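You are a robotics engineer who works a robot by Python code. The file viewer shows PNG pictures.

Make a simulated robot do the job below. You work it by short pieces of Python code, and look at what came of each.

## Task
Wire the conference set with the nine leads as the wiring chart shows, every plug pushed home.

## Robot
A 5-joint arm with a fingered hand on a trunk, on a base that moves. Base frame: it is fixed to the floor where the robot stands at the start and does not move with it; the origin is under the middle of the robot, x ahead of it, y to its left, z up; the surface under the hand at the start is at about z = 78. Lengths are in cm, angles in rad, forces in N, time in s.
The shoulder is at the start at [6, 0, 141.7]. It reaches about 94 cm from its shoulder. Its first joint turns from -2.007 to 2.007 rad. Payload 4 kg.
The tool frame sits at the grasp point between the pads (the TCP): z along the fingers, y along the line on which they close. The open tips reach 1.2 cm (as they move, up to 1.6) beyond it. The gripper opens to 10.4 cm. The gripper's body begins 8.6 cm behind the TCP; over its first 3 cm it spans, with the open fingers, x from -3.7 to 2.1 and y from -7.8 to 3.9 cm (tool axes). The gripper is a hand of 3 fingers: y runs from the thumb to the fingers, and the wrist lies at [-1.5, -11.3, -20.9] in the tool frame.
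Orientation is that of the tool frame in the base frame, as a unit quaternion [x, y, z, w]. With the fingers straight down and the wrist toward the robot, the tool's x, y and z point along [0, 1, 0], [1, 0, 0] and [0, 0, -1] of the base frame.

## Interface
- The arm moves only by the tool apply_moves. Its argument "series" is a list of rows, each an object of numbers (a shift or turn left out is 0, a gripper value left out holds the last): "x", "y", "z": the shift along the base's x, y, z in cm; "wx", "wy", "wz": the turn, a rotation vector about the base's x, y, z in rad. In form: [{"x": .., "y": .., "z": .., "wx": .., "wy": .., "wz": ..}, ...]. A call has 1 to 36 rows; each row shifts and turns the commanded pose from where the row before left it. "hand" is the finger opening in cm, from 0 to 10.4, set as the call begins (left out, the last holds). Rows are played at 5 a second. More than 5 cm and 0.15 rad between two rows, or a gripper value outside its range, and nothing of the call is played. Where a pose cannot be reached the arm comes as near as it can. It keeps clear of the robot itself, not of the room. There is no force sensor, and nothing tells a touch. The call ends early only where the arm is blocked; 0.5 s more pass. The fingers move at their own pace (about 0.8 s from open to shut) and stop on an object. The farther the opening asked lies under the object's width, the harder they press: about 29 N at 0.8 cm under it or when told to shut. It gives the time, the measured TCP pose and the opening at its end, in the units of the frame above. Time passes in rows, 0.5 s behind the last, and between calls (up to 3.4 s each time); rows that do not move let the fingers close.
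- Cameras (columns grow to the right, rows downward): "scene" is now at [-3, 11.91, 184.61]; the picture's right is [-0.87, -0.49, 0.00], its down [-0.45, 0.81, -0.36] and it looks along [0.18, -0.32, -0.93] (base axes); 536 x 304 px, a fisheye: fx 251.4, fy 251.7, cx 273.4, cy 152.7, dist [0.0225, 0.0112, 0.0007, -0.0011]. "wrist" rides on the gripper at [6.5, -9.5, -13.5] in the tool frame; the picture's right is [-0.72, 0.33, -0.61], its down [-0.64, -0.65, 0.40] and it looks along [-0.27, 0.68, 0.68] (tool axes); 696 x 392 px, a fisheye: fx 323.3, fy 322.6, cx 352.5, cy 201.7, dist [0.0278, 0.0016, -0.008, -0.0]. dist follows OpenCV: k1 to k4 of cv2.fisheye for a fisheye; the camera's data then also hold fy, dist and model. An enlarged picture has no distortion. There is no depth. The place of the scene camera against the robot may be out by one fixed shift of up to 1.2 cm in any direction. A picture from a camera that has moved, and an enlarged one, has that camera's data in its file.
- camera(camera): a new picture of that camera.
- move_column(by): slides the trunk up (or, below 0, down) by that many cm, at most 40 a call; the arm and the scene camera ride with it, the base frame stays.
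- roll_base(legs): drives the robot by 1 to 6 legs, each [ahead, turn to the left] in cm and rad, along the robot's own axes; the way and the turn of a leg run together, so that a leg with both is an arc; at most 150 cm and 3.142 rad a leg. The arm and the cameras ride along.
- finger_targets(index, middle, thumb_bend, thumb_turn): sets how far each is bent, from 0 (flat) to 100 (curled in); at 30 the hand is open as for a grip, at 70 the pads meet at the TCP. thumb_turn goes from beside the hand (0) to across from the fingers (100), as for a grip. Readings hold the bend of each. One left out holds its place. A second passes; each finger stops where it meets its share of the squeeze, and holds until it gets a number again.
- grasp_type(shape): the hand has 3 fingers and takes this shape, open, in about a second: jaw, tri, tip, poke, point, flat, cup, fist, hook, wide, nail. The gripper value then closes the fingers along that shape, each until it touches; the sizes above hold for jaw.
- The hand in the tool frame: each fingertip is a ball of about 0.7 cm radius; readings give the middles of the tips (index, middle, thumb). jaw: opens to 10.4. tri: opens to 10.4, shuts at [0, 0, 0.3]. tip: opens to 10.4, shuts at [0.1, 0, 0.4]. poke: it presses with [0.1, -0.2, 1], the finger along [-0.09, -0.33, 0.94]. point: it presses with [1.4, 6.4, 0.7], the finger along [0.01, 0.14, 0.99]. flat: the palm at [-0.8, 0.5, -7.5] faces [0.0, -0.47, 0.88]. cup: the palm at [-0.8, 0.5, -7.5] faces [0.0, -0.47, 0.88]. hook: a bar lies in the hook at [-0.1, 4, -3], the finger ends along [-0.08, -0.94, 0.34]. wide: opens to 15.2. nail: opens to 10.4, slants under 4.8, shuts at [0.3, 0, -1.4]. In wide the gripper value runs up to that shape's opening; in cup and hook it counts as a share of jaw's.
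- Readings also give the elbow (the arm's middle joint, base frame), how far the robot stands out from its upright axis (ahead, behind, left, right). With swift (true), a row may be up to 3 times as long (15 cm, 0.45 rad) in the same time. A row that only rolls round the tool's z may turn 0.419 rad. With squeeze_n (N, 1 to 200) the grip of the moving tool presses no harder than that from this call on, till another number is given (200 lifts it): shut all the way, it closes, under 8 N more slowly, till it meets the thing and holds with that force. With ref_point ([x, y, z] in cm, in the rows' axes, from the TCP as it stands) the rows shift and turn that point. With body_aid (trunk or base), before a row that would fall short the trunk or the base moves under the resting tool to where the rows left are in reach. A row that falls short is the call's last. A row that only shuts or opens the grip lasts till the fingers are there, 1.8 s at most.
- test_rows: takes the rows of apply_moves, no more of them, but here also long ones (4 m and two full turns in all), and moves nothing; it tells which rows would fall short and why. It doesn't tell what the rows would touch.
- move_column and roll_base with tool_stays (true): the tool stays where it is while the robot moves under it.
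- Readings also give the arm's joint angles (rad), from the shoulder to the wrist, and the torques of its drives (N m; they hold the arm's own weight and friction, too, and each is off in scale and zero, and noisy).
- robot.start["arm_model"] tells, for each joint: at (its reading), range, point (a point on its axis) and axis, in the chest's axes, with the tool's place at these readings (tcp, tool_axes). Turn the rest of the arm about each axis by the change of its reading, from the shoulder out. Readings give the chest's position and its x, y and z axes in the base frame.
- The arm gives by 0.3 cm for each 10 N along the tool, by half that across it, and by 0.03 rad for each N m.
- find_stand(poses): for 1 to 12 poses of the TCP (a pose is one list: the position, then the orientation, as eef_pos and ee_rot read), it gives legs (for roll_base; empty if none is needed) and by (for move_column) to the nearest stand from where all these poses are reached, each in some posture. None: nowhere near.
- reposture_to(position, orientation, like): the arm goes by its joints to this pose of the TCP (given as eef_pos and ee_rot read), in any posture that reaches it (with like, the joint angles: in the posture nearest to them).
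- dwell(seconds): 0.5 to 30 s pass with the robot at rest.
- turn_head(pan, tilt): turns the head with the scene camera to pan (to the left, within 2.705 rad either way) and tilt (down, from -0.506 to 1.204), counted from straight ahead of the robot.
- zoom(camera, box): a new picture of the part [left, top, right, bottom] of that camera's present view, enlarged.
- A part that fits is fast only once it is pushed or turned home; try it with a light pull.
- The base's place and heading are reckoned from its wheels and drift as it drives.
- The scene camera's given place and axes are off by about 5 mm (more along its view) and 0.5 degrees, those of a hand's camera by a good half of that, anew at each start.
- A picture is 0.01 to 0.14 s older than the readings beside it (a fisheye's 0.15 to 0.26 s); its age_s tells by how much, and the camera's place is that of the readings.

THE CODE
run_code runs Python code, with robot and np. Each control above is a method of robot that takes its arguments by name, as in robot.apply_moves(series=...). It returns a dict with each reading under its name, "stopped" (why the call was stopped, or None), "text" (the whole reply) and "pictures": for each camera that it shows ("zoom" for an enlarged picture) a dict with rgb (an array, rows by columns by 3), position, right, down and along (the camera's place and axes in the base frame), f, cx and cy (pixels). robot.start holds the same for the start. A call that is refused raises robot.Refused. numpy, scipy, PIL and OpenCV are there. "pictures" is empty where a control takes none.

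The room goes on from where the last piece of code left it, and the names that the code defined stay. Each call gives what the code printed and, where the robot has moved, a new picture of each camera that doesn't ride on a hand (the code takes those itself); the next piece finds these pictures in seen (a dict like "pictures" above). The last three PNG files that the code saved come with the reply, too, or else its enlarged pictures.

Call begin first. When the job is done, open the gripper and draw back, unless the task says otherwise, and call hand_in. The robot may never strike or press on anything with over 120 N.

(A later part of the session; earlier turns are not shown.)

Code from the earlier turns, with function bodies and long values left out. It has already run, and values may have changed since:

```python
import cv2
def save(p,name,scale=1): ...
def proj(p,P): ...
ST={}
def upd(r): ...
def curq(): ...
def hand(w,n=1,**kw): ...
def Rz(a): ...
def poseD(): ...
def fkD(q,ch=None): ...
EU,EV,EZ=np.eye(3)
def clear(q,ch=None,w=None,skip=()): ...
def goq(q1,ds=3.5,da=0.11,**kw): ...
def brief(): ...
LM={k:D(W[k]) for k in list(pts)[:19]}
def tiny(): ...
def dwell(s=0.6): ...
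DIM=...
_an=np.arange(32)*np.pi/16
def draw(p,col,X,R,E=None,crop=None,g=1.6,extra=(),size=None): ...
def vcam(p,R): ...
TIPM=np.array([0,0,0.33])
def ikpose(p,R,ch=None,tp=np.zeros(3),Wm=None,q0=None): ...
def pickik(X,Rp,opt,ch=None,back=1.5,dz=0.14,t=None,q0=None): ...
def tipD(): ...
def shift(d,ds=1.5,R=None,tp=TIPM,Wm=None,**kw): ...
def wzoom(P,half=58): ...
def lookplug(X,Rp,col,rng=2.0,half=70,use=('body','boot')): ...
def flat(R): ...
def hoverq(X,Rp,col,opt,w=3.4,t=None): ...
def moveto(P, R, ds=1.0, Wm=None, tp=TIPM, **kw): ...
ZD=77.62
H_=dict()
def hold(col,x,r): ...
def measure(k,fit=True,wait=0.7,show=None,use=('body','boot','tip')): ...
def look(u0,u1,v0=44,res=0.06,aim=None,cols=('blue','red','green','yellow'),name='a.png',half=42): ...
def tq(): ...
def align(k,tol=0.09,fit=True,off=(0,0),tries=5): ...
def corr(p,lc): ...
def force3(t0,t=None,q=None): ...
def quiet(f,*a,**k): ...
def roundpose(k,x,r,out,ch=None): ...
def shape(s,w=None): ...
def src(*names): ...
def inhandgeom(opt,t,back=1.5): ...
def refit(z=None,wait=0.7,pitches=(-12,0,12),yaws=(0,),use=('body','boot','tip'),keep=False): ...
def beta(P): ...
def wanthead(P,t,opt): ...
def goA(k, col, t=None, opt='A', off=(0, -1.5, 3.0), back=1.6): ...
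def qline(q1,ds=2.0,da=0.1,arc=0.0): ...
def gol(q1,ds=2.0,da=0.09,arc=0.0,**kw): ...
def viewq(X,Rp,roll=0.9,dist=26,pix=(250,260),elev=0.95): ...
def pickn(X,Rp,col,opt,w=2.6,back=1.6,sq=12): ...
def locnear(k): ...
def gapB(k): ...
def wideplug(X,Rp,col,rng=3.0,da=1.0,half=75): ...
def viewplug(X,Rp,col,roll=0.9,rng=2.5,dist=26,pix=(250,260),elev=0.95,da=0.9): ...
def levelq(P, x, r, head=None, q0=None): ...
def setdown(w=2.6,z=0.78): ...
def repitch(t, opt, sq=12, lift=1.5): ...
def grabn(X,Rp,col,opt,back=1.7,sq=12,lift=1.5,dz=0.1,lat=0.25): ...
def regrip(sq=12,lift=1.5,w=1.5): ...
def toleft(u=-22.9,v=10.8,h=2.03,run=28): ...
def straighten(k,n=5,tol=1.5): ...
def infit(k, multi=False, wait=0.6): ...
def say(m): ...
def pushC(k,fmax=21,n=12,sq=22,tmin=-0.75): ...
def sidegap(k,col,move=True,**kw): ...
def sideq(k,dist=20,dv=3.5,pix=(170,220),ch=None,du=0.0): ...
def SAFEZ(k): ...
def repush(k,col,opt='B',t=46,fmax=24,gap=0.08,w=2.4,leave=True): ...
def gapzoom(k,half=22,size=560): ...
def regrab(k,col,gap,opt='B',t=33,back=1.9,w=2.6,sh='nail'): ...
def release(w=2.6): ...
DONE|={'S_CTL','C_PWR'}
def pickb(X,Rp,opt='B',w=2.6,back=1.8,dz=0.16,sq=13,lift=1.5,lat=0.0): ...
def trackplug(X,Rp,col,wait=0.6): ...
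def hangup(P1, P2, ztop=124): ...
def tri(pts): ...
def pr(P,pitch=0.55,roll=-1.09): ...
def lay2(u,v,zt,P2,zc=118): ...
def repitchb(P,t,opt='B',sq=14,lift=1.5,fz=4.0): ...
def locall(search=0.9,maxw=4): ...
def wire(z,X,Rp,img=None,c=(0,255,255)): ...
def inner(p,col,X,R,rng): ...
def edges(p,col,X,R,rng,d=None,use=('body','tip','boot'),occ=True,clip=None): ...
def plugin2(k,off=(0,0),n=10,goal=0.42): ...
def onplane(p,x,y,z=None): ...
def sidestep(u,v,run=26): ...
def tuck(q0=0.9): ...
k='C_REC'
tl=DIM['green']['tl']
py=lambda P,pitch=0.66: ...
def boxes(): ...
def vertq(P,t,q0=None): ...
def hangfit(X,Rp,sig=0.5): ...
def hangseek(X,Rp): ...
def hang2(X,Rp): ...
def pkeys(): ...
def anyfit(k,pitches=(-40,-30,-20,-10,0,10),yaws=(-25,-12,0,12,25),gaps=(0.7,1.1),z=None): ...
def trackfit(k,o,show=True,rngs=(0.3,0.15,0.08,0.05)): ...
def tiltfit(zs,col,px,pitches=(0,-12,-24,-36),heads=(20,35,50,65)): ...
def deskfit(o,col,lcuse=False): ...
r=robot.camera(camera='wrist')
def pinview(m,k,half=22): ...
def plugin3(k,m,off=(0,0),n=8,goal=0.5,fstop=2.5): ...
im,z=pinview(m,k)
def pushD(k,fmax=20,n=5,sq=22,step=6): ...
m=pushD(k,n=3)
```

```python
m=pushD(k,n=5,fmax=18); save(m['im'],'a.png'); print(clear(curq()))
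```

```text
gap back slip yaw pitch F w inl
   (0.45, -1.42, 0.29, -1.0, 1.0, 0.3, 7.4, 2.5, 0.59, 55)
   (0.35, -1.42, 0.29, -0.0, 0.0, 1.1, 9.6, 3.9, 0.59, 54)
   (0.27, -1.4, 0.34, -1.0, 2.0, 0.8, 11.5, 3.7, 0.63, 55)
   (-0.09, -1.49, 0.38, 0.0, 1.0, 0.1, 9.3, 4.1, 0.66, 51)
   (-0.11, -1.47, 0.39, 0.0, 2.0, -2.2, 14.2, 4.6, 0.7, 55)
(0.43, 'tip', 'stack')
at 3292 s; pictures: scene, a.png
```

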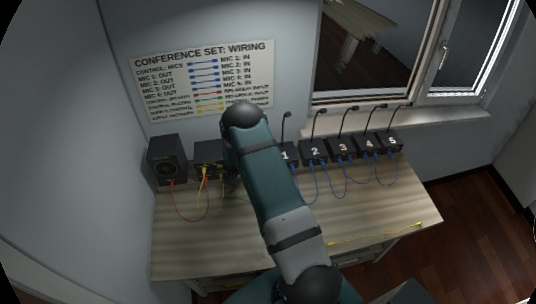

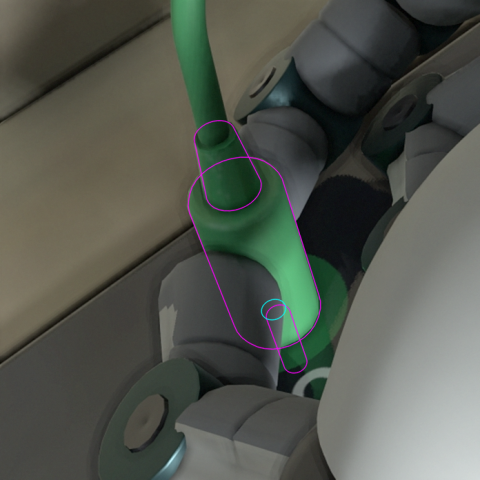

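```python
release(); DONE.add(k); brief()
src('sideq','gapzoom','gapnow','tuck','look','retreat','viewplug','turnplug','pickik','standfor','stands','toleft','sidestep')
```

```text
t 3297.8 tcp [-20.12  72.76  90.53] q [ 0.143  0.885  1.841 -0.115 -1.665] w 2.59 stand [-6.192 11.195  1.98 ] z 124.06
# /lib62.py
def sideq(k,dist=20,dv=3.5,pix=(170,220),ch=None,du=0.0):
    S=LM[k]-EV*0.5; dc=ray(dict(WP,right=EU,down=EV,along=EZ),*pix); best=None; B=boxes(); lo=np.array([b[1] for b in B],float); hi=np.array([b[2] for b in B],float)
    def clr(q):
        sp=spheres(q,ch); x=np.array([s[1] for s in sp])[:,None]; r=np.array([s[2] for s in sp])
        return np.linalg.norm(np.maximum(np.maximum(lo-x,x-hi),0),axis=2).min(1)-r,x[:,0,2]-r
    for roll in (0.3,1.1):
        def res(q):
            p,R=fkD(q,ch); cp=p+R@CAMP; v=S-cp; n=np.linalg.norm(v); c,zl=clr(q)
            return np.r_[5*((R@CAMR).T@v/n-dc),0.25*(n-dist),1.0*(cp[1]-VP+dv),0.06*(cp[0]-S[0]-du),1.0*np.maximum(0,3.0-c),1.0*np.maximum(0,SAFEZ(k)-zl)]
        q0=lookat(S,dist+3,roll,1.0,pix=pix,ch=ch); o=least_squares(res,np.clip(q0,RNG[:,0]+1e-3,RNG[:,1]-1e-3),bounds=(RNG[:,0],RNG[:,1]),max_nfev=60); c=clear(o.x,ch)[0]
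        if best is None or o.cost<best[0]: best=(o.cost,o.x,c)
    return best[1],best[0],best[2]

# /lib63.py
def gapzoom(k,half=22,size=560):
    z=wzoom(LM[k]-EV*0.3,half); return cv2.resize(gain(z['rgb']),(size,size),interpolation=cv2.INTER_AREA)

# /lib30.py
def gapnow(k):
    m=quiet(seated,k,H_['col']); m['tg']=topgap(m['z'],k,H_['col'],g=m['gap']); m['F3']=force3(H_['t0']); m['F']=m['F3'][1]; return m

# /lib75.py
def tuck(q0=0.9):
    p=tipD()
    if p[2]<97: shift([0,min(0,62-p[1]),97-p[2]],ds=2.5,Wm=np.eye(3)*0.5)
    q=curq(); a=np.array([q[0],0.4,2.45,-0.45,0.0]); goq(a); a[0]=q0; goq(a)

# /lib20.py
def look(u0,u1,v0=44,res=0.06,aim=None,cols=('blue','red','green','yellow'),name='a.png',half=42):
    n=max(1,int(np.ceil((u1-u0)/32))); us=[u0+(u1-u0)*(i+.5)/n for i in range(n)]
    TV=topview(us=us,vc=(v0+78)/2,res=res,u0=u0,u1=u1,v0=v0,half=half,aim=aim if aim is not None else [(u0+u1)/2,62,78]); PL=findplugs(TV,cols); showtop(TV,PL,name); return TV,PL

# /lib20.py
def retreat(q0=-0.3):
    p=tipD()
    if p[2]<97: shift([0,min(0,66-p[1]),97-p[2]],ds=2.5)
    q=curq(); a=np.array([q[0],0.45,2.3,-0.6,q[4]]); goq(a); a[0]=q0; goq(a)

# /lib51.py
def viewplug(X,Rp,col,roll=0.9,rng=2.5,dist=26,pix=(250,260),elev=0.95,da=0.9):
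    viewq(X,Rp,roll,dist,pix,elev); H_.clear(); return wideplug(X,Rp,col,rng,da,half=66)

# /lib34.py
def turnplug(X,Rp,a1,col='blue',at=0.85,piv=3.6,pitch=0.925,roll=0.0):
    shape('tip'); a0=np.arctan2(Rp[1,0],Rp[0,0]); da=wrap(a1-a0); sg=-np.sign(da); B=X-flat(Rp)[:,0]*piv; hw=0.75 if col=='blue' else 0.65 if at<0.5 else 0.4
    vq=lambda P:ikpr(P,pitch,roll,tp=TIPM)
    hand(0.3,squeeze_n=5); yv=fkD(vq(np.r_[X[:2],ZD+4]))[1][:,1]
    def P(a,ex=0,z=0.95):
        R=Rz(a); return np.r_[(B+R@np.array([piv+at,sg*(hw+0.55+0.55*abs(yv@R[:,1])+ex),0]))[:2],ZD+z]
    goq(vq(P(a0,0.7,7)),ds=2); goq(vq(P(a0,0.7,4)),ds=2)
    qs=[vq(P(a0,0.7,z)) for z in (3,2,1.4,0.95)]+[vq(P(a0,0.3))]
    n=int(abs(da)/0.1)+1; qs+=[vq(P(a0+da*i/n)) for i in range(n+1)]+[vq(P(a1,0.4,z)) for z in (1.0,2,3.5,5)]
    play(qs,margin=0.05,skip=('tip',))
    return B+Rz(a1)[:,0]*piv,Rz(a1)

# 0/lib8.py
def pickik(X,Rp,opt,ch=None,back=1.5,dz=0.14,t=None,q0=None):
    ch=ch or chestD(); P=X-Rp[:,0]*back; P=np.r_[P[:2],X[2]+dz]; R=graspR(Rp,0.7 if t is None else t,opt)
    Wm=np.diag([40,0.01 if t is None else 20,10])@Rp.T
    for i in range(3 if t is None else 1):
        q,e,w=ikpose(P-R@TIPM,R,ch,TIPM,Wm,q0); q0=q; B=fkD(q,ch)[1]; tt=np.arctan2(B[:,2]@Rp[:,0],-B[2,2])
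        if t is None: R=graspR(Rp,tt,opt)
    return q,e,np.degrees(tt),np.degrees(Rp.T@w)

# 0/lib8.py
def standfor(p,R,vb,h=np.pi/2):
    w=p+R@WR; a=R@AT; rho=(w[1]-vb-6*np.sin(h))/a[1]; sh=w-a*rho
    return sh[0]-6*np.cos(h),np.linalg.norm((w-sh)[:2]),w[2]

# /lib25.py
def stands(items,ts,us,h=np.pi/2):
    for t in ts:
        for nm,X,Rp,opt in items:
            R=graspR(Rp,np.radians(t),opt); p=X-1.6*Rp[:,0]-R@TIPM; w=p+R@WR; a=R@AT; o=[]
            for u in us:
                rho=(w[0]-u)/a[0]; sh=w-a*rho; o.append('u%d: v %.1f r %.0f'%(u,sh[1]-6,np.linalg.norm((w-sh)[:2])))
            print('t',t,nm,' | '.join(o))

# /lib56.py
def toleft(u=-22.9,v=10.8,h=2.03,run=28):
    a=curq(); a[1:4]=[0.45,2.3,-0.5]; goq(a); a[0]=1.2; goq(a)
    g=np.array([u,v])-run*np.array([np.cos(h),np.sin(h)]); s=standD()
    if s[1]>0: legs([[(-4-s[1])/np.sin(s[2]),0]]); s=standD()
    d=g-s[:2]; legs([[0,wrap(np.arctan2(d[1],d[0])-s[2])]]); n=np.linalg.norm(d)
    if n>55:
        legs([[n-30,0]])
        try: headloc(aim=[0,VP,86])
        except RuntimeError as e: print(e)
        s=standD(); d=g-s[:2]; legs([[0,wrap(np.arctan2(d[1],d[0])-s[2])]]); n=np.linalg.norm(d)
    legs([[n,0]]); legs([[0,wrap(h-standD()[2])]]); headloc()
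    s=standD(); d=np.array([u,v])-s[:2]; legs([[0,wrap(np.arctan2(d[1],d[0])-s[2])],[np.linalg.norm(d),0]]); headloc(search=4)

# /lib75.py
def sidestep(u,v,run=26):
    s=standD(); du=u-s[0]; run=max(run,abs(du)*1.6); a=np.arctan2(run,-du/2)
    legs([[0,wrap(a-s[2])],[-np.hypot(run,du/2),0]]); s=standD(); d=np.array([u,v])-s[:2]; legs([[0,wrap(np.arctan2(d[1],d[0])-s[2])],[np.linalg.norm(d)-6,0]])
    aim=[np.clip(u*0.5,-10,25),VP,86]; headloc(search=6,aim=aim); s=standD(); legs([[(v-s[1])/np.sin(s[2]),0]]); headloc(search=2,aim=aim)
at 3298 s; pictures: scene
```

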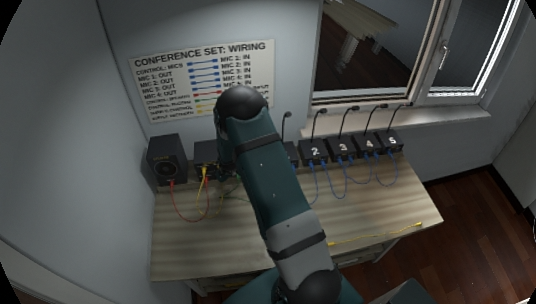

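```python
shift([0,-4,7],ds=1.5,Wm=np.eye(3)*0.5)
q,c_,cl=sideq(k); print(q.round(2),c_,cl)
gol(q,arc=0.0); dwell(0.6)
save(np.hstack([gapzoom('C_REC'),gapzoom('C_PWR')]),'a.png')
r=robot.camera(camera='wrist'); save(r['pictures']['wrist']['rgb'],'b.png')
```

```text
[0.49 0.86 1.65 0.36 0.55] 1.5199534198522733 2.82
Traceback (most recent call last):
  File "code281", line 3, in <module>
    gol(q,arc=0.0); dwell(0.6)
    ~~~^^^^^^^^^^^
RuntimeError: clearance (-0.33, 'kn', 'stack')
at 3299 s; pictures: scene
```

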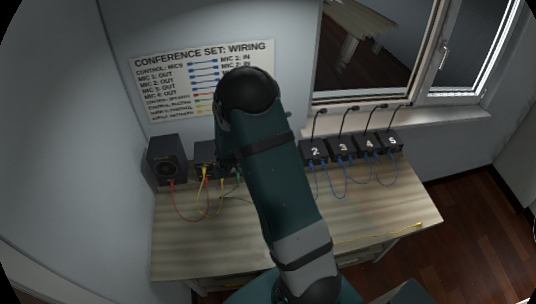

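```python
def gosafe(q,up=8,back=6):
    p,R=fkD(q); qa=ikpose(p+[0,-back,up],R,None,TIPM,np.eye(3)*3,q)[0]
    P=tipD(); 
    if P[2]<102: shift([0,min(0,66-P[1]),102-P[2]],ds=2,Wm=np.eye(3)*0.5)
    gol(qa); gol(q)
print(fkD(q)[0].round(1)); gosafe(q); dwell(0.6)
save(np.hstack([gapzoom('C_REC'),gapzoom('C_PWR')]),'a.png')
r=robot.camera(camera='wrist'); save(r['pictures']['wrist']['rgb'],'b.png')
```

```text
[-7.  73.  93.3]
at 3308 s; pictures: scene, a.png, b.png
```

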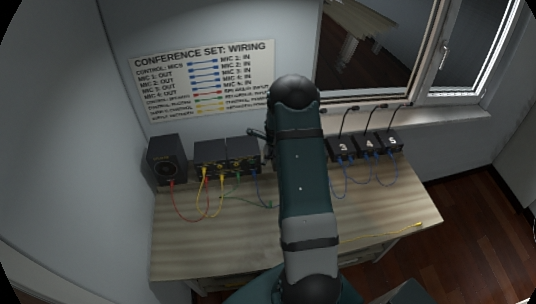

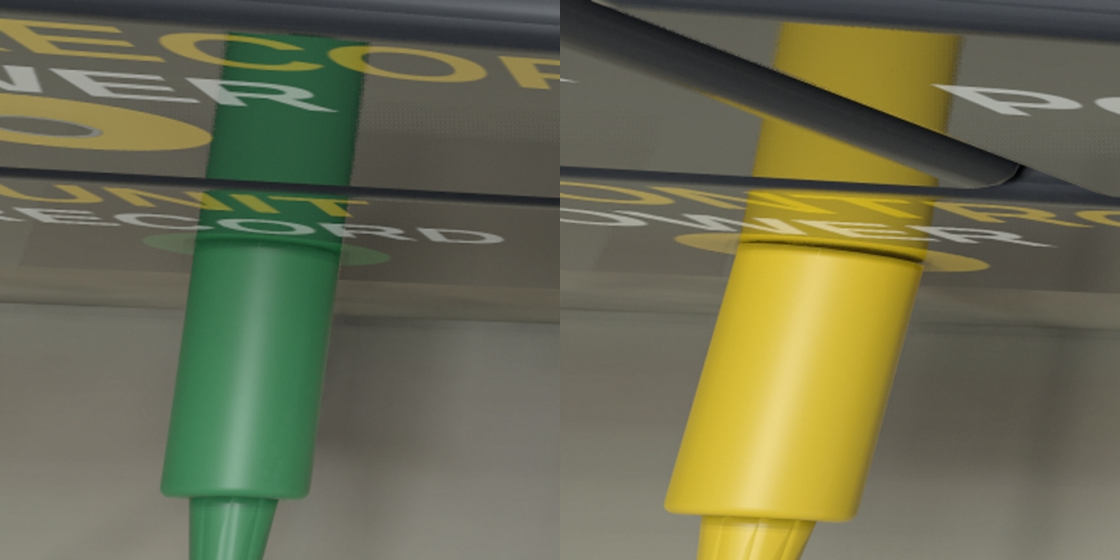

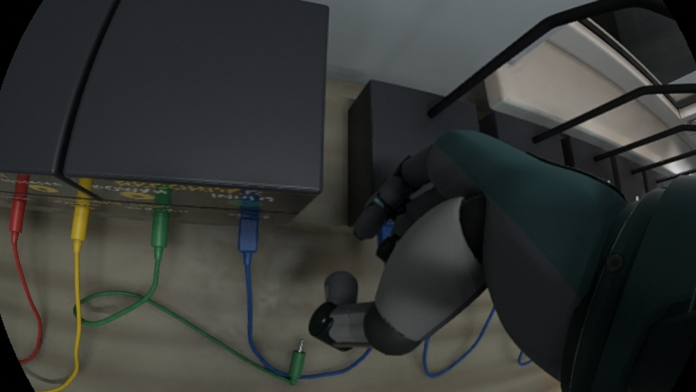

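```python
wp=r['pictures']['wrist']; f=vcam(*poseD()); 
A=onplane(f,299,354); B=onplane(f,295,381); print(A.round(1),B.round(1))
shift([0,-8,6],ds=2,Wm=np.eye(3)*0.5); tuck(0.9)
TV,PL=look(-36,10,44); print([(p_['col'],np.round(p_['X'],1)) if isinstance(p_,dict) and 'X' in p_ else p_ for p_ in PL][:8])
```

```text
[-6.9 63.7 78.2] [-7.4 60.8 78.2]
green [-7. 63.] 77
[{'col': 'green', 'c': array([-6.958, 63.007, 78.22 ]), 'a': np.float64(1.3474997023089594)}]
at 3315 s; pictures: scene, a.png
```

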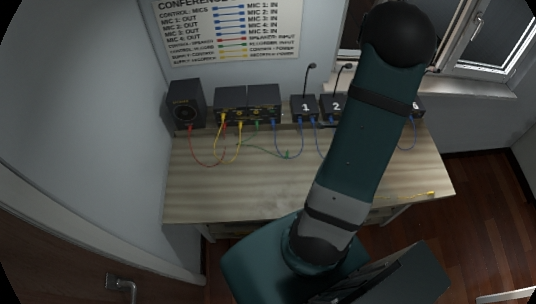

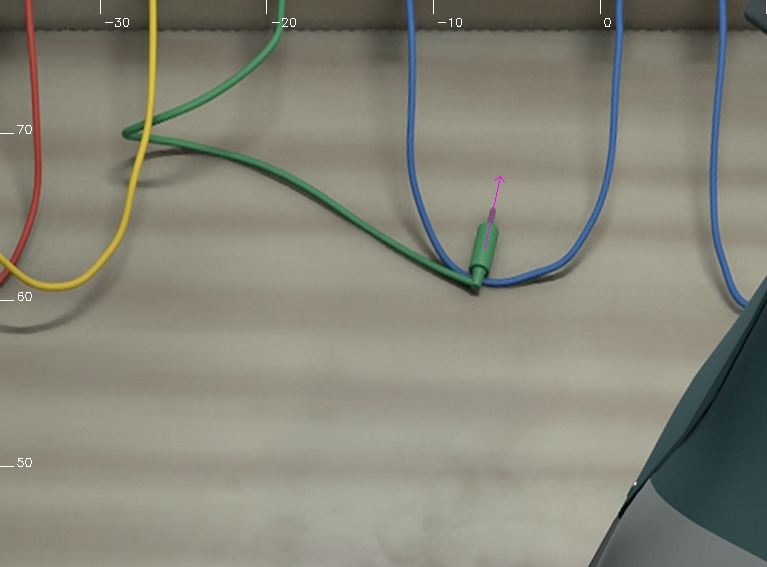

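```python
tuck(0.9); sidestep(21,11.0); brief(); tiny()
```

```text
headloc (18.6, 2.7, 1.5, -0.2, -0.02) 57 57 0.05 moved [-0.001  0.651  0.024] stand [19.975  5.346  1.258]
headloc (19.4, 0, 0.0, 0.2, 0.0) 56 56 0.05 moved [0.081 0.051 0.   ] stand [21.739 10.998  1.258]
t 3328.7 tcp [ 64.09  33.34 100.84] q [ 0.902  0.398  2.449 -0.445  0.002] w 2.59 stand [21.739 10.998  1.258] z 124.09
at 3329 s; pictures: scene, t.png
```

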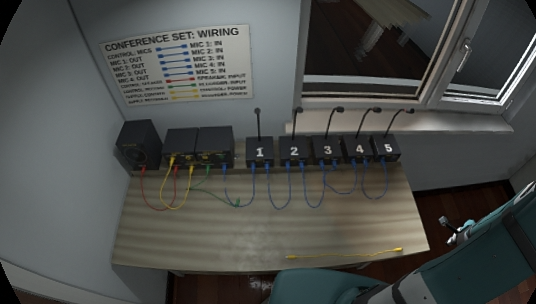

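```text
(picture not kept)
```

```python
X=np.array([-6.68,64.3,ZD+0.645]); Rp=Rz(np.radians(77)); col='green'; k='R_IN'
for t in (30,35,40,45): 
    x_,r_=inhandgeom('B',t,1.6); q,e,ph,w=roundpose(k,x_,r_,0); print(t,np.degrees(wanthead(X,t,'B')).round(0),q.round(2),round(e,2),ph,clear(q))
print(pickik(X,Rp,'B')[1:])
a=curq(); a[0]=-0.8; goq(a)
X,Rp,im=viewplug(X,Rp,col,roll=-0.6); save(im,'a.png'); brief()
r=robot.camera(camera='wrist'); save(r['pictures']['wrist']['rgb'],'b.png')
```

```text
30 68.0 [-0.9   1.12  1.24  0.27 -1.26] 0.0 -24.000000000000004 (0.63, 'mid', 'stack')
35 72.0 [-0.9   1.1   1.33  0.13 -1.3 ] 0.0 -23.0 (0.88, 'tip', 'stack')
40 75.0 [-0.9   1.08  1.41 -0.01 -1.34] 0.0 -21.0 (0.88, 'tip', 'stack')
45 78.0 [-0.9   1.08  1.47 -0.15 -1.37] 0.0 -20.0 (0.87, 'tip', 'stack')
(np.float64(2.8847209229119427e-13), np.float64(42.88328886756657), array([-0., -0., -0.]))
plug [-6.43 64.79 78.21] heading 76.1 seed 0.95 89 88 0.071
t 3337.2 tcp [-6.61 62.39 87.99] q [-0.909  0.909  1.929 -0.363 -0.595] w 2.59 stand [21.676 10.934  1.258] z 124.14
at 3337 s; pictures: scene, a.png, b.png
```

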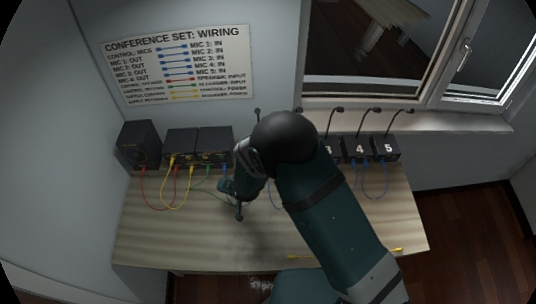

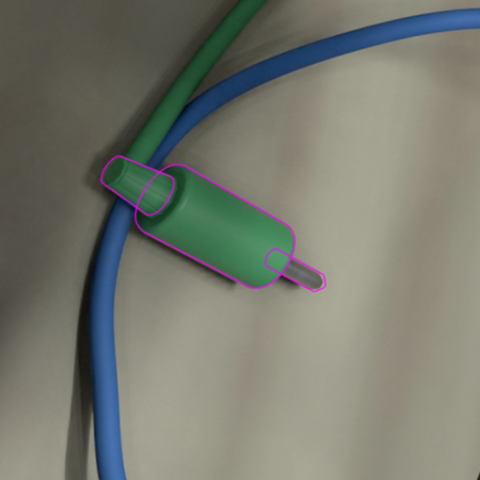

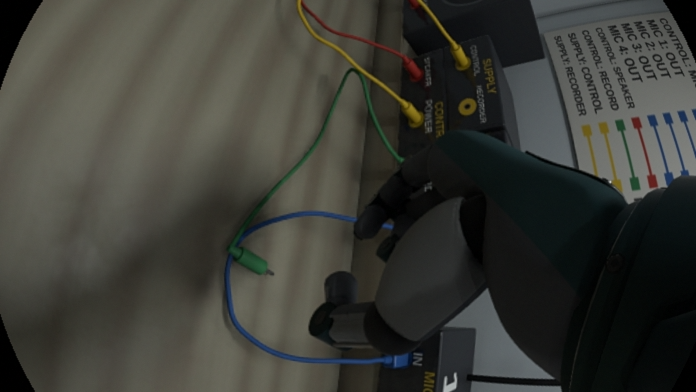

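```python
def downE(X,Rp,col,opt,t,back=1.65,w=2.2):
    H_.clear(); Rf=flat(Rp); Rh=Rz(wanthead(X,t,opt)); P=X-Rf[:,0]*back; Xh=P+Rh[:,0]*back; shape('nail',w)
    qg,qv,qh=hoverq(Xh,Rh,col,opt,w); gol(qh); gol(qv); X,Rp,z,info=lookplug(X,Rf,col,rng=1.0); Rf=flat(Rp); P=X-Rf[:,0]*back; Xh=P+Rh[:,0]*back
    qg,e,tt,_=pickik(Xh,Rh,opt,back=back,dz=0.1); p,R=fkD(qg); P=p+R@TIPM; upd(robot.finger_targets(middle=100))
    moveto(P+[0,0,1.8],R,margin=0.3); moveto(P+[0,0,0.6],R,ds=0.6,margin=0.1,skip=('tip',)); o=(X,Rp)
    for i in range(3):
        o,T,z,im=deskfit(o,col); e=T.mean(0)-np.array([-back,0,0.25])
        if abs(e[2])<0.12 and abs(e[1])<0.15 and abs(e[0])<0.15: break
        if i<2: shift(-o[1]@e,ds=0.5,margin=-0.2,skip=('tip',))
    t0=tq(); log=[]
    for i in range(6):
        shift([0,0,-0.12],margin=-0.5,skip=('tip',)); dwell(0.5); F=force3(t0); log.append((float(F[2]),round(float(tipD()[2]-ZD),2)))
        if F[2]<-1.3: break
    print('t',round(tt),log); o,T,z,im=deskfit(o,col); return o,T,z,im
o,T,z,im=downE(X,Rp,col,'B',38); save(im,'a.png')
```

```text
grasp t 37.5 err 0.0 hover [ 1.  -1.   2.4] 0.93 clear (0.39, 'kn', 'desk')
plug [-6.61 64.6  78.41] rpy [ 0.2  2.5 76.7] seed 0.94 80 72 0.068
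X [-6.48 64.86 78.35] head 75 pitch -0 50 tips [[-1.89, 1.89, 0.79], [-1.98, -1.84, 0.91]] w 2.26
X [-6.45 65.   78.4 ] head 76 pitch -0 51 tips [[-1.82, 1.81, 0.16], [-1.93, -1.91, 0.28]] w 2.26
X [-6.3  65.44 78.37] head 74 pitch -0 40 tips [[-2.13, 1.75, 0.33], [-2.15, -1.98, 0.45]] w 2.26
t 37 [(0.4, 0.89), (-0.9, 0.95), (-2.8, 0.84)]
X [-6.3  65.47 78.37] head 74 pitch -0 44 tips [[-2.14, 1.85, 0.12], [-2.18, -1.88, 0.23]] w 2.21
at 3351 s; pictures: scene, a.png
```

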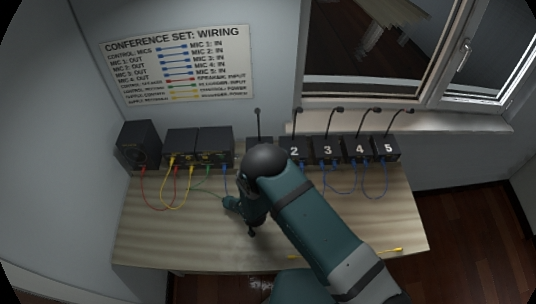

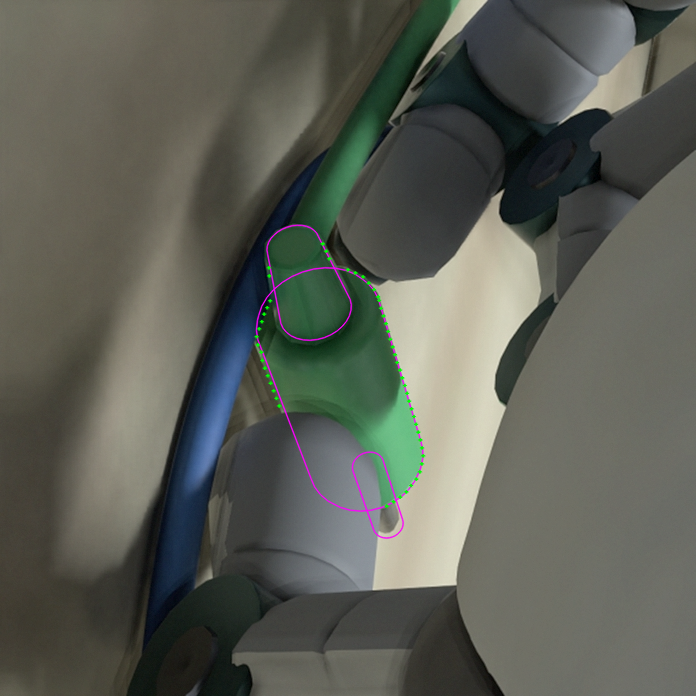

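```python
shift([0,0,0.7],ds=0.5,margin=-0.5,skip=('tip',)); o,T,z,im0=deskfit(o,col)
hand(1.7); o,T,z,im0=deskfit(o,col)
e=T.mean(0)-np.array([-1.55,0,0.8]); e[2]=0; shift(-o[1]@e,ds=0.5,margin=-0.5,skip=('tip',)); dwell(0.5); t0=tq()
shift([0,0,ZD+0.92-tipD()[2]],ds=0.4,margin=-0.5,skip=('tip',)); o,T,z,im=deskfit(o,col); print(force3(t0),tipD()[2]-ZD); save(np.hstack([im0,im]),'a.png')
```

```text
X [-6.22 65.18 78.36] head 75 pitch -1 45 tips [[-1.88, 1.99, 0.6], [-1.99, -1.74, 0.72]] w 2.22
X [-6.64 64.96 78.28] head 85 pitch -6 30 tips [[-1.42, 1.58, 0.6], [-2.07, -1.42, 0.68]] w 1.65
X [-6.52 65.08 78.29] head 80 pitch -2 46 tips [[-1.42, 1.6, 0.17], [-1.82, -1.54, 0.31]] w 1.71
[-0.1 -0.5 -0.2] 1.067220285197834
at 3356 s; pictures: scene, a.png
```

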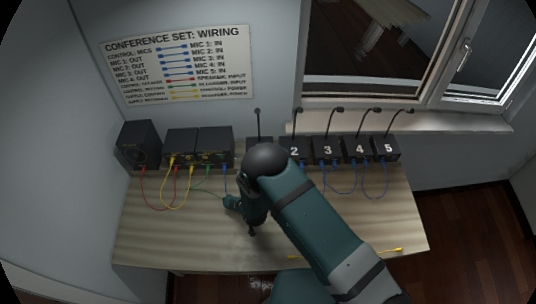

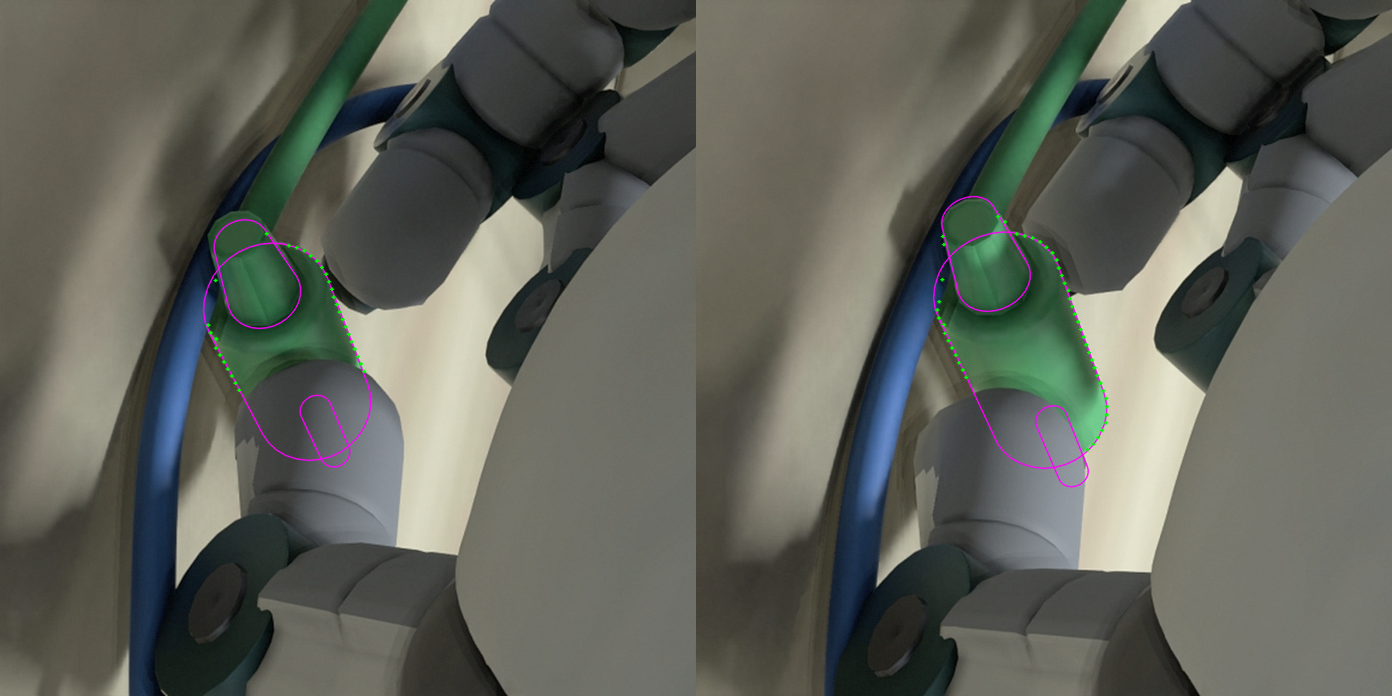

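```python
def closeE(o,col,zt=0.0,sq=12,lift=1.5):
    for i in range(3):
        o,T,z,im=deskfit(o,col); dz=T[:,2].mean()-zt
        if dz<0.07 or tipD()[2]-ZD<0.8: break
        shift([0,0,-dz],ds=0.4,margin=-0.5,skip=('tip',))
    p,R=z['tool']; hold(col,R.T@(o[0]-p),R.T@o[1]); print('z',round(tipD()[2]-ZD,2))
    hand(0,squeeze_n=5); dwell(0.8); a=refit(pitches=(-6,6),yaws=(-10,0,10)); return a
im1=closeE(o,col); save(im1,'a.png')
```

```text
X [-6.52 65.09 78.29] head 79 pitch -2 45 tips [[-1.27, 1.53, 0.1], [-1.84, -1.56, 0.31]] w 1.61
X [-6.56 65.2  78.35] head 79 pitch -1 45 tips [[-1.49, 1.59, 0.04], [-1.91, -1.61, 0.18]] w 1.69
X [-6.58 65.26 78.36] head 79 pitch -1 43 tips [[-1.6, 1.58, 0.05], [-2.0, -1.62, 0.19]] w 1.77
z 0.84
inhand t 37 skew 0.1 twist -0.7 dx [-0.35 -0.23  0.12] tips [-1.48  1.26 -0.06] [-1.47 -1.27  0.11] w 1.1 56 48 0.07
at 3362 s; pictures: scene, a.png
```

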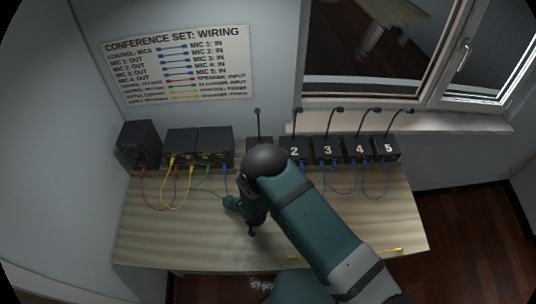

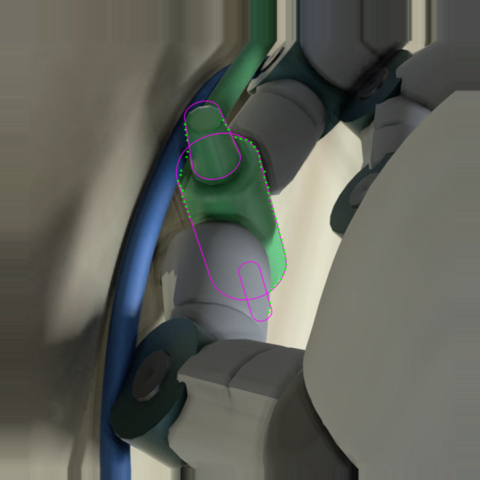

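```python
hand(0,squeeze_n=12); dwell(0.5); im1=refit(pitches=(-6,6),yaws=(-3,3)); shift([0,0,1.5],ds=0.5,margin=-0.3,skip=('tip',)); im2=refit(pitches=(-8,0,8),yaws=(-3,3)); save(np.hstack([im1,im2]),'a.png')
```

```text
inhand t 38 skew -0.3 twist -0.7 dx [-0.03  0.01 -0.05] tips [-1.51  1.24 -0.07] [-1.63 -1.22  0.22] w 1.08 54 49 0.066
inhand t 37 skew -1.5 twist -0.6 dx [ 0.06 -0.04  0.01] tips [-1.61  1.19 -0.08] [-1.66 -1.21  0.25] w 1.02 55 55 0.037
at 3365 s; pictures: scene, a.png
```

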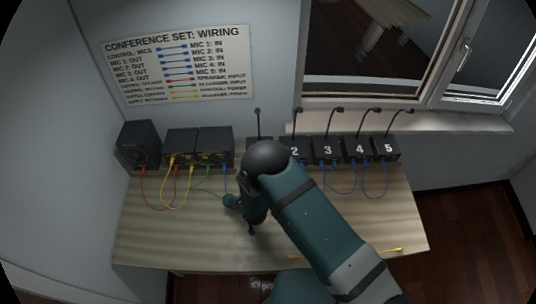

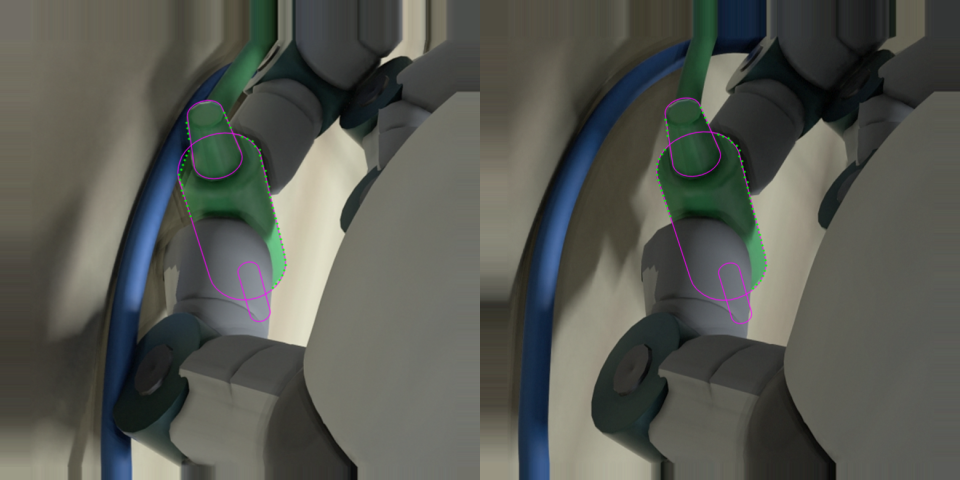

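```python
shift([0,0,1.5],ds=0.5,margin=-0.3,skip=('tip',)); im1=refit(pitches=(-4,4),yaws=(-2,2)); dwell(8); im2=refit(pitches=(-4,4),yaws=(-2,2)); save(np.hstack([im1,im2]),'a.png')
```

```text
inhand t 37 skew -1.5 twist -0.6 dx [-0.  0.  0.] tips [-1.6   1.19 -0.08] [-1.66 -1.21  0.25] w 1.02 55 55 0.043
inhand t 37 skew -1.5 twist -0.6 dx [-0. -0.  0.] tips [-1.6   1.19 -0.08] [-1.65 -1.21  0.25] w 1.02 55 55 0.047
at 3376 s; pictures: scene, a.png
```

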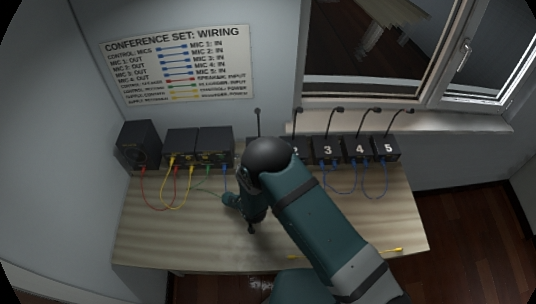

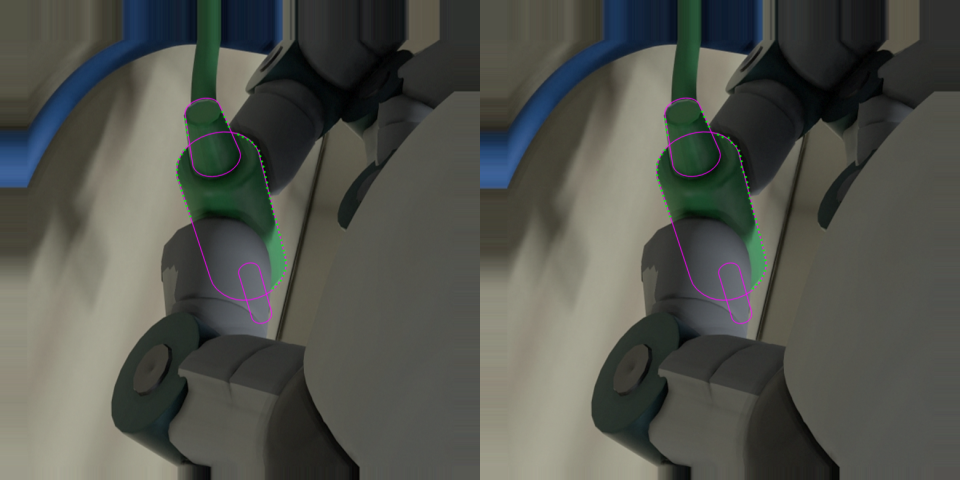

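```python
shift([-1,0,5],ds=1.0,margin=0.2); shift([-1.5,2,5],ds=1.0,margin=0.2)
gol(roundpose(k,H_['x'],H_['r'],tl+5)[0],ds=1.2,da=0.07); im1=refit(pitches=(-8,0,8),yaws=(-3,3)); H_['r0']=H_['r'].copy()
lc=locall(); print('all',lc and (lc['n'],lc['rms'],lc['x'].round(3)))
gol(roundpose(k,H_['x'],H_['r'],tl+1.6)[0],ds=1.0)
r=robot.camera(camera='wrist'); save(r['pictures']['wrist']['rgb'],'b.png')
m=measure(k); save(np.hstack([im1,m['im']]),'a.png'); print(m['lc']['keys'])
```

```text
inhand t 36 skew -2.2 twist -0.6 dx [-0.01 -0.04  0.04] tips [-1.59  1.12 -0.07] [-1.62 -1.19  0.24] w 1.02 57 53 0.077
all None
R_IN du -0.19 dz -0.17 depth -2.01 gap 3.35 | yaw 0.5 pitch -0.7 roll -22.7 | slip [ 0.01  0.02 -0.01] n 53 0.05 loc 3 0.02 [-0.17 -0.32 -0.01] w 1.02
['C_MIC_l', 'C_MIC_r', 'SPK_l']
at 3383 s; pictures: scene, b.png, a.png
```

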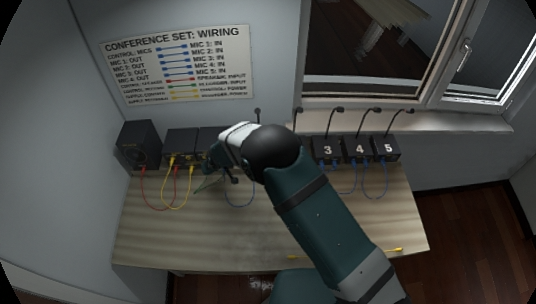

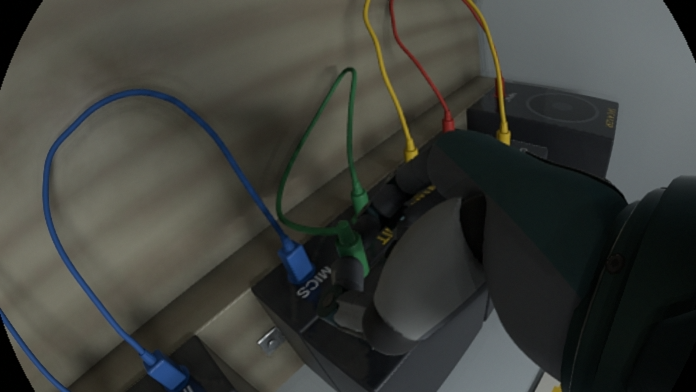

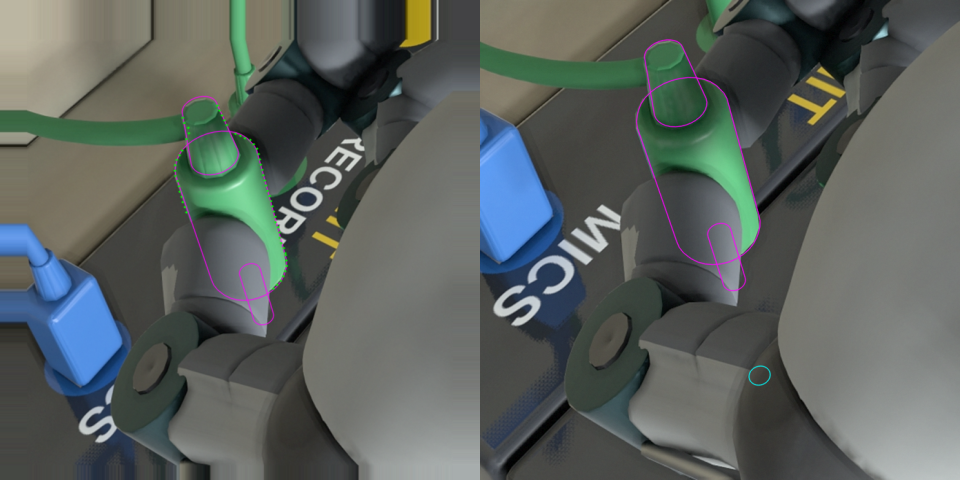

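```python
m=align(k,0.1,off=(0.25,-0.3))
im,z=pinview(m,k); save(im,'a.png'); print(m['lc']['keys'],proj(z,LM[k]),proj(z,LM[k]+[0.1,0,0]),proj(z,LM[k]+[0,0,0.1]),proj(z,LM[k]+[0,0.1,0]))
```

```text
R_IN du -0.18 dz -0.16 depth -2.02 gap 3.36 | yaw 0.4 pitch -0.6 roll -22.8 | slip [-0. -0.  0.] n 55 0.039 loc 3 0.02 [-0.   -0.01  0.  ] w 1.02
R_IN du 0.16 dz -0.32 depth -1.07 gap 2.41 | yaw 0.4 pitch -0.1 roll -22.9 | slip [-0.   -0.01  0.  ] n 56 0.046 loc 9 0.11 [-0.03  0.04  0.05] w 1.02
R_IN du 0.23 dz -0.35 depth -0.30 gap 1.64 | yaw -0.1 pitch -0.2 roll -22.6 | slip [-0.  0. -0.] n 55 0.049 loc 11 0.11 [0.01 0.01 0.02] w 1.02
['C_MIC_l', 'C_MIC_r', 'SPK_l', 'C_SPK_l', 'S_CTL_l', 'S_CTL_r', 'C_MIC_l', 'C_MIC_r', 'M1I_l', 'M1O_l', 'mic1'] [352.061 418.205] [343.019 428.144] [362.746 424.919] [354.557 426.715]
at 3387 s; pictures: scene, a.png
```

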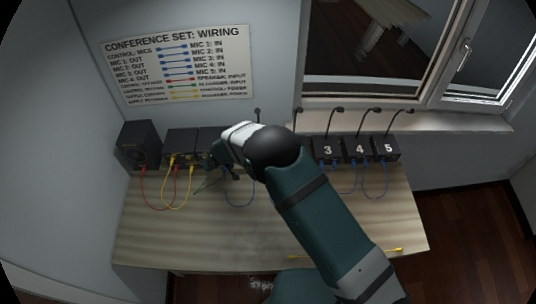

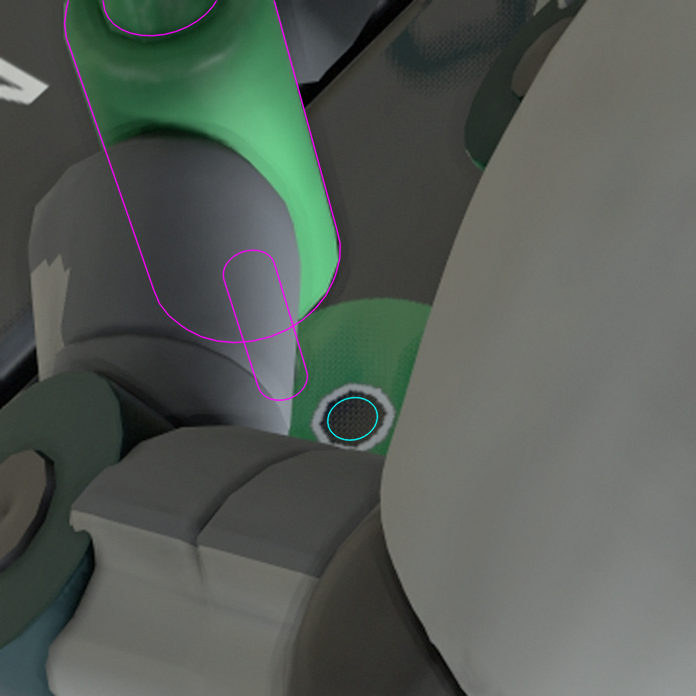

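```python
m=align(k,0.07,off=(-0.04,0.04)); m=plugin3(k,m,off=(-0.04,0.04),goal=0.55)
im,z=pinview(m,k); save(im,'a.png')
```

```text
R_IN du 0.23 dz -0.35 depth -0.30 gap 1.64 | yaw -0.1 pitch -0.2 roll -22.6 | slip [ 0.  0. -0.] n 55 0.048 loc 11 0.11 [ 0.04 -0.06 -0.14] w 1.02
R_IN du 0.01 dz 0.04 depth -0.28 gap 1.62 | yaw -0.1 pitch 0.1 roll -22.6 | slip [ 0.   -0.01  0.01] n 54 0.053 loc 11 0.11 [-0.   -0.05 -0.02] w 1.02
R_IN
   du depth dz yaw pitch F w n
   (0.05, -0.28, -0.0, -0.0, 0.0, 0.0, 0.0, 0.0, 1.02, 11)
   (0.13, -0.04, 0.08, -0.0, 1.0, 0.3, -0.0, 0.3, 1.02, 12)
   (-0.05, -0.02, 0.04, 0.0, 1.0, 0.5, -0.1, 0.6, 1.02, 12)
   (0.02, 0.19, 0.03, -1.0, 3.0, -0.5, 0.7, -0.3, 1.01, 14)
   (0.05, 0.36, 0.03, -1.0, 4.0, 0.1, 2.4, 0.6, 0.86, 14)
   (0.03, 0.49, 0.01, -1.0, 4.0, -0.6, 3.6, 0.7, 0.85, 14)
at 3396 s; pictures: scene, a.png
```

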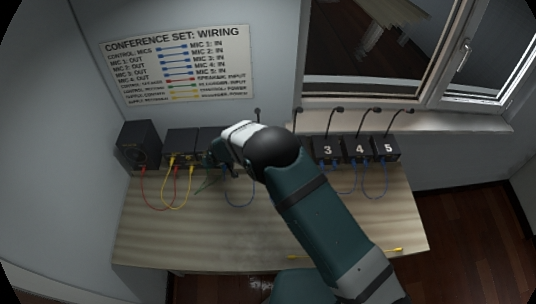

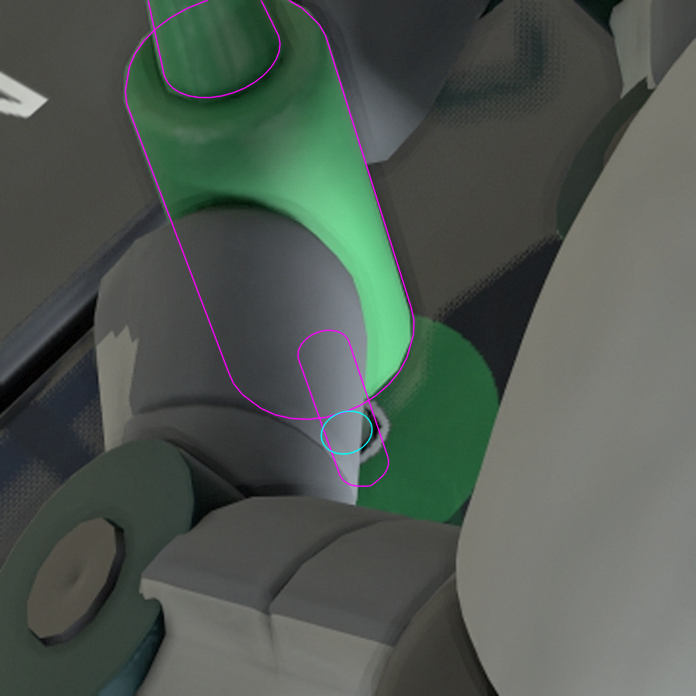

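```python
m=pushD(k,n=5,fmax=17); save(m['im'],'a.png'); print(clear(curq()))
```

```text
gap back slip yaw pitch F w inl
   (0.82, -1.59, -0.14, -1.0, 4.0, -0.5, 3.6, 0.5, 0.85, 56)
   (0.81, -1.6, -0.12, -1.0, 2.0, -0.1, 3.2, 1.1, 0.85, 54)
   (0.55, -1.49, -0.04, -1.0, 2.0, 0.2, 4.1, 1.8, 0.77, 54)
   (0.44, -1.48, -0.04, -1.0, 1.0, 0.6, 7.6, 2.6, 0.77, 55)
   (0.33, -1.49, 0.01, -1.0, 1.0, 1.6, 9.9, 3.4, 0.78, 52)
   (0.2, -1.37, -0.03, 0.0, -2.0, 2.2, 9.3, 3.5, 0.81, 48)
(0.33, 'tip', 'stack')
at 3403 s; pictures: scene, a.png
```

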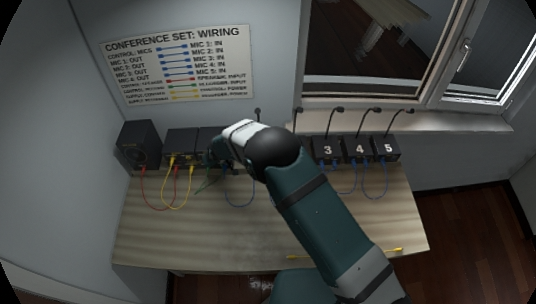

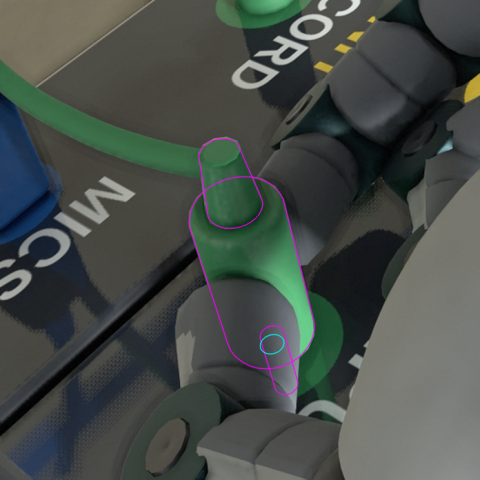

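```python
m=pushD(k,n=3,fmax=16); save(m['im'],'a.png'); print(clear(curq()))
```

```text
gap back slip yaw pitch F w inl
   (0.16, -1.4, -0.02, 1.0, -1.0, 2.2, 8.7, 4.0, 0.81, 49)
   (-0.04, -1.38, -0.03, 1.0, -2.0, 1.5, 9.4, 3.9, 0.82, 48)
   (-0.08, -1.4, -0.03, 1.0, -0.0, 1.7, 14.1, 4.9, 0.86, 49)
(0.07, 'tip', 'stack')
at 3405 s; pictures: scene, a.png
```

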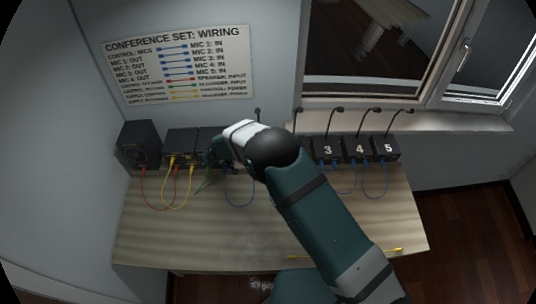

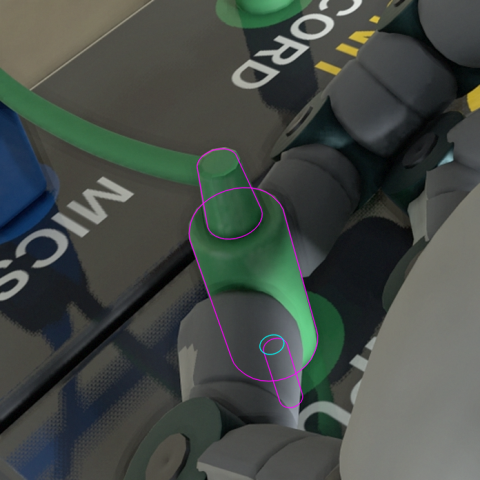

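```python
release(); DONE.add(k)
q,c_,cl=sideq(k); print(q.round(2),c_,cl,fkD(q)[0].round(1)); gosafe(q); dwell(0.6)
save(np.hstack([gapzoom('R_IN'),gapzoom('S_CTL')]),'a.png')
r=robot.camera(camera='wrist'); save(r['pictures']['wrist']['rgb'],'b.png')
```

```text
[-0.7   0.92  1.51  0.49  1.21] 0.2109106833918052 2.99 [-3.1 71.4 94. ]
at 3421 s; pictures: scene, a.png, b.png
```

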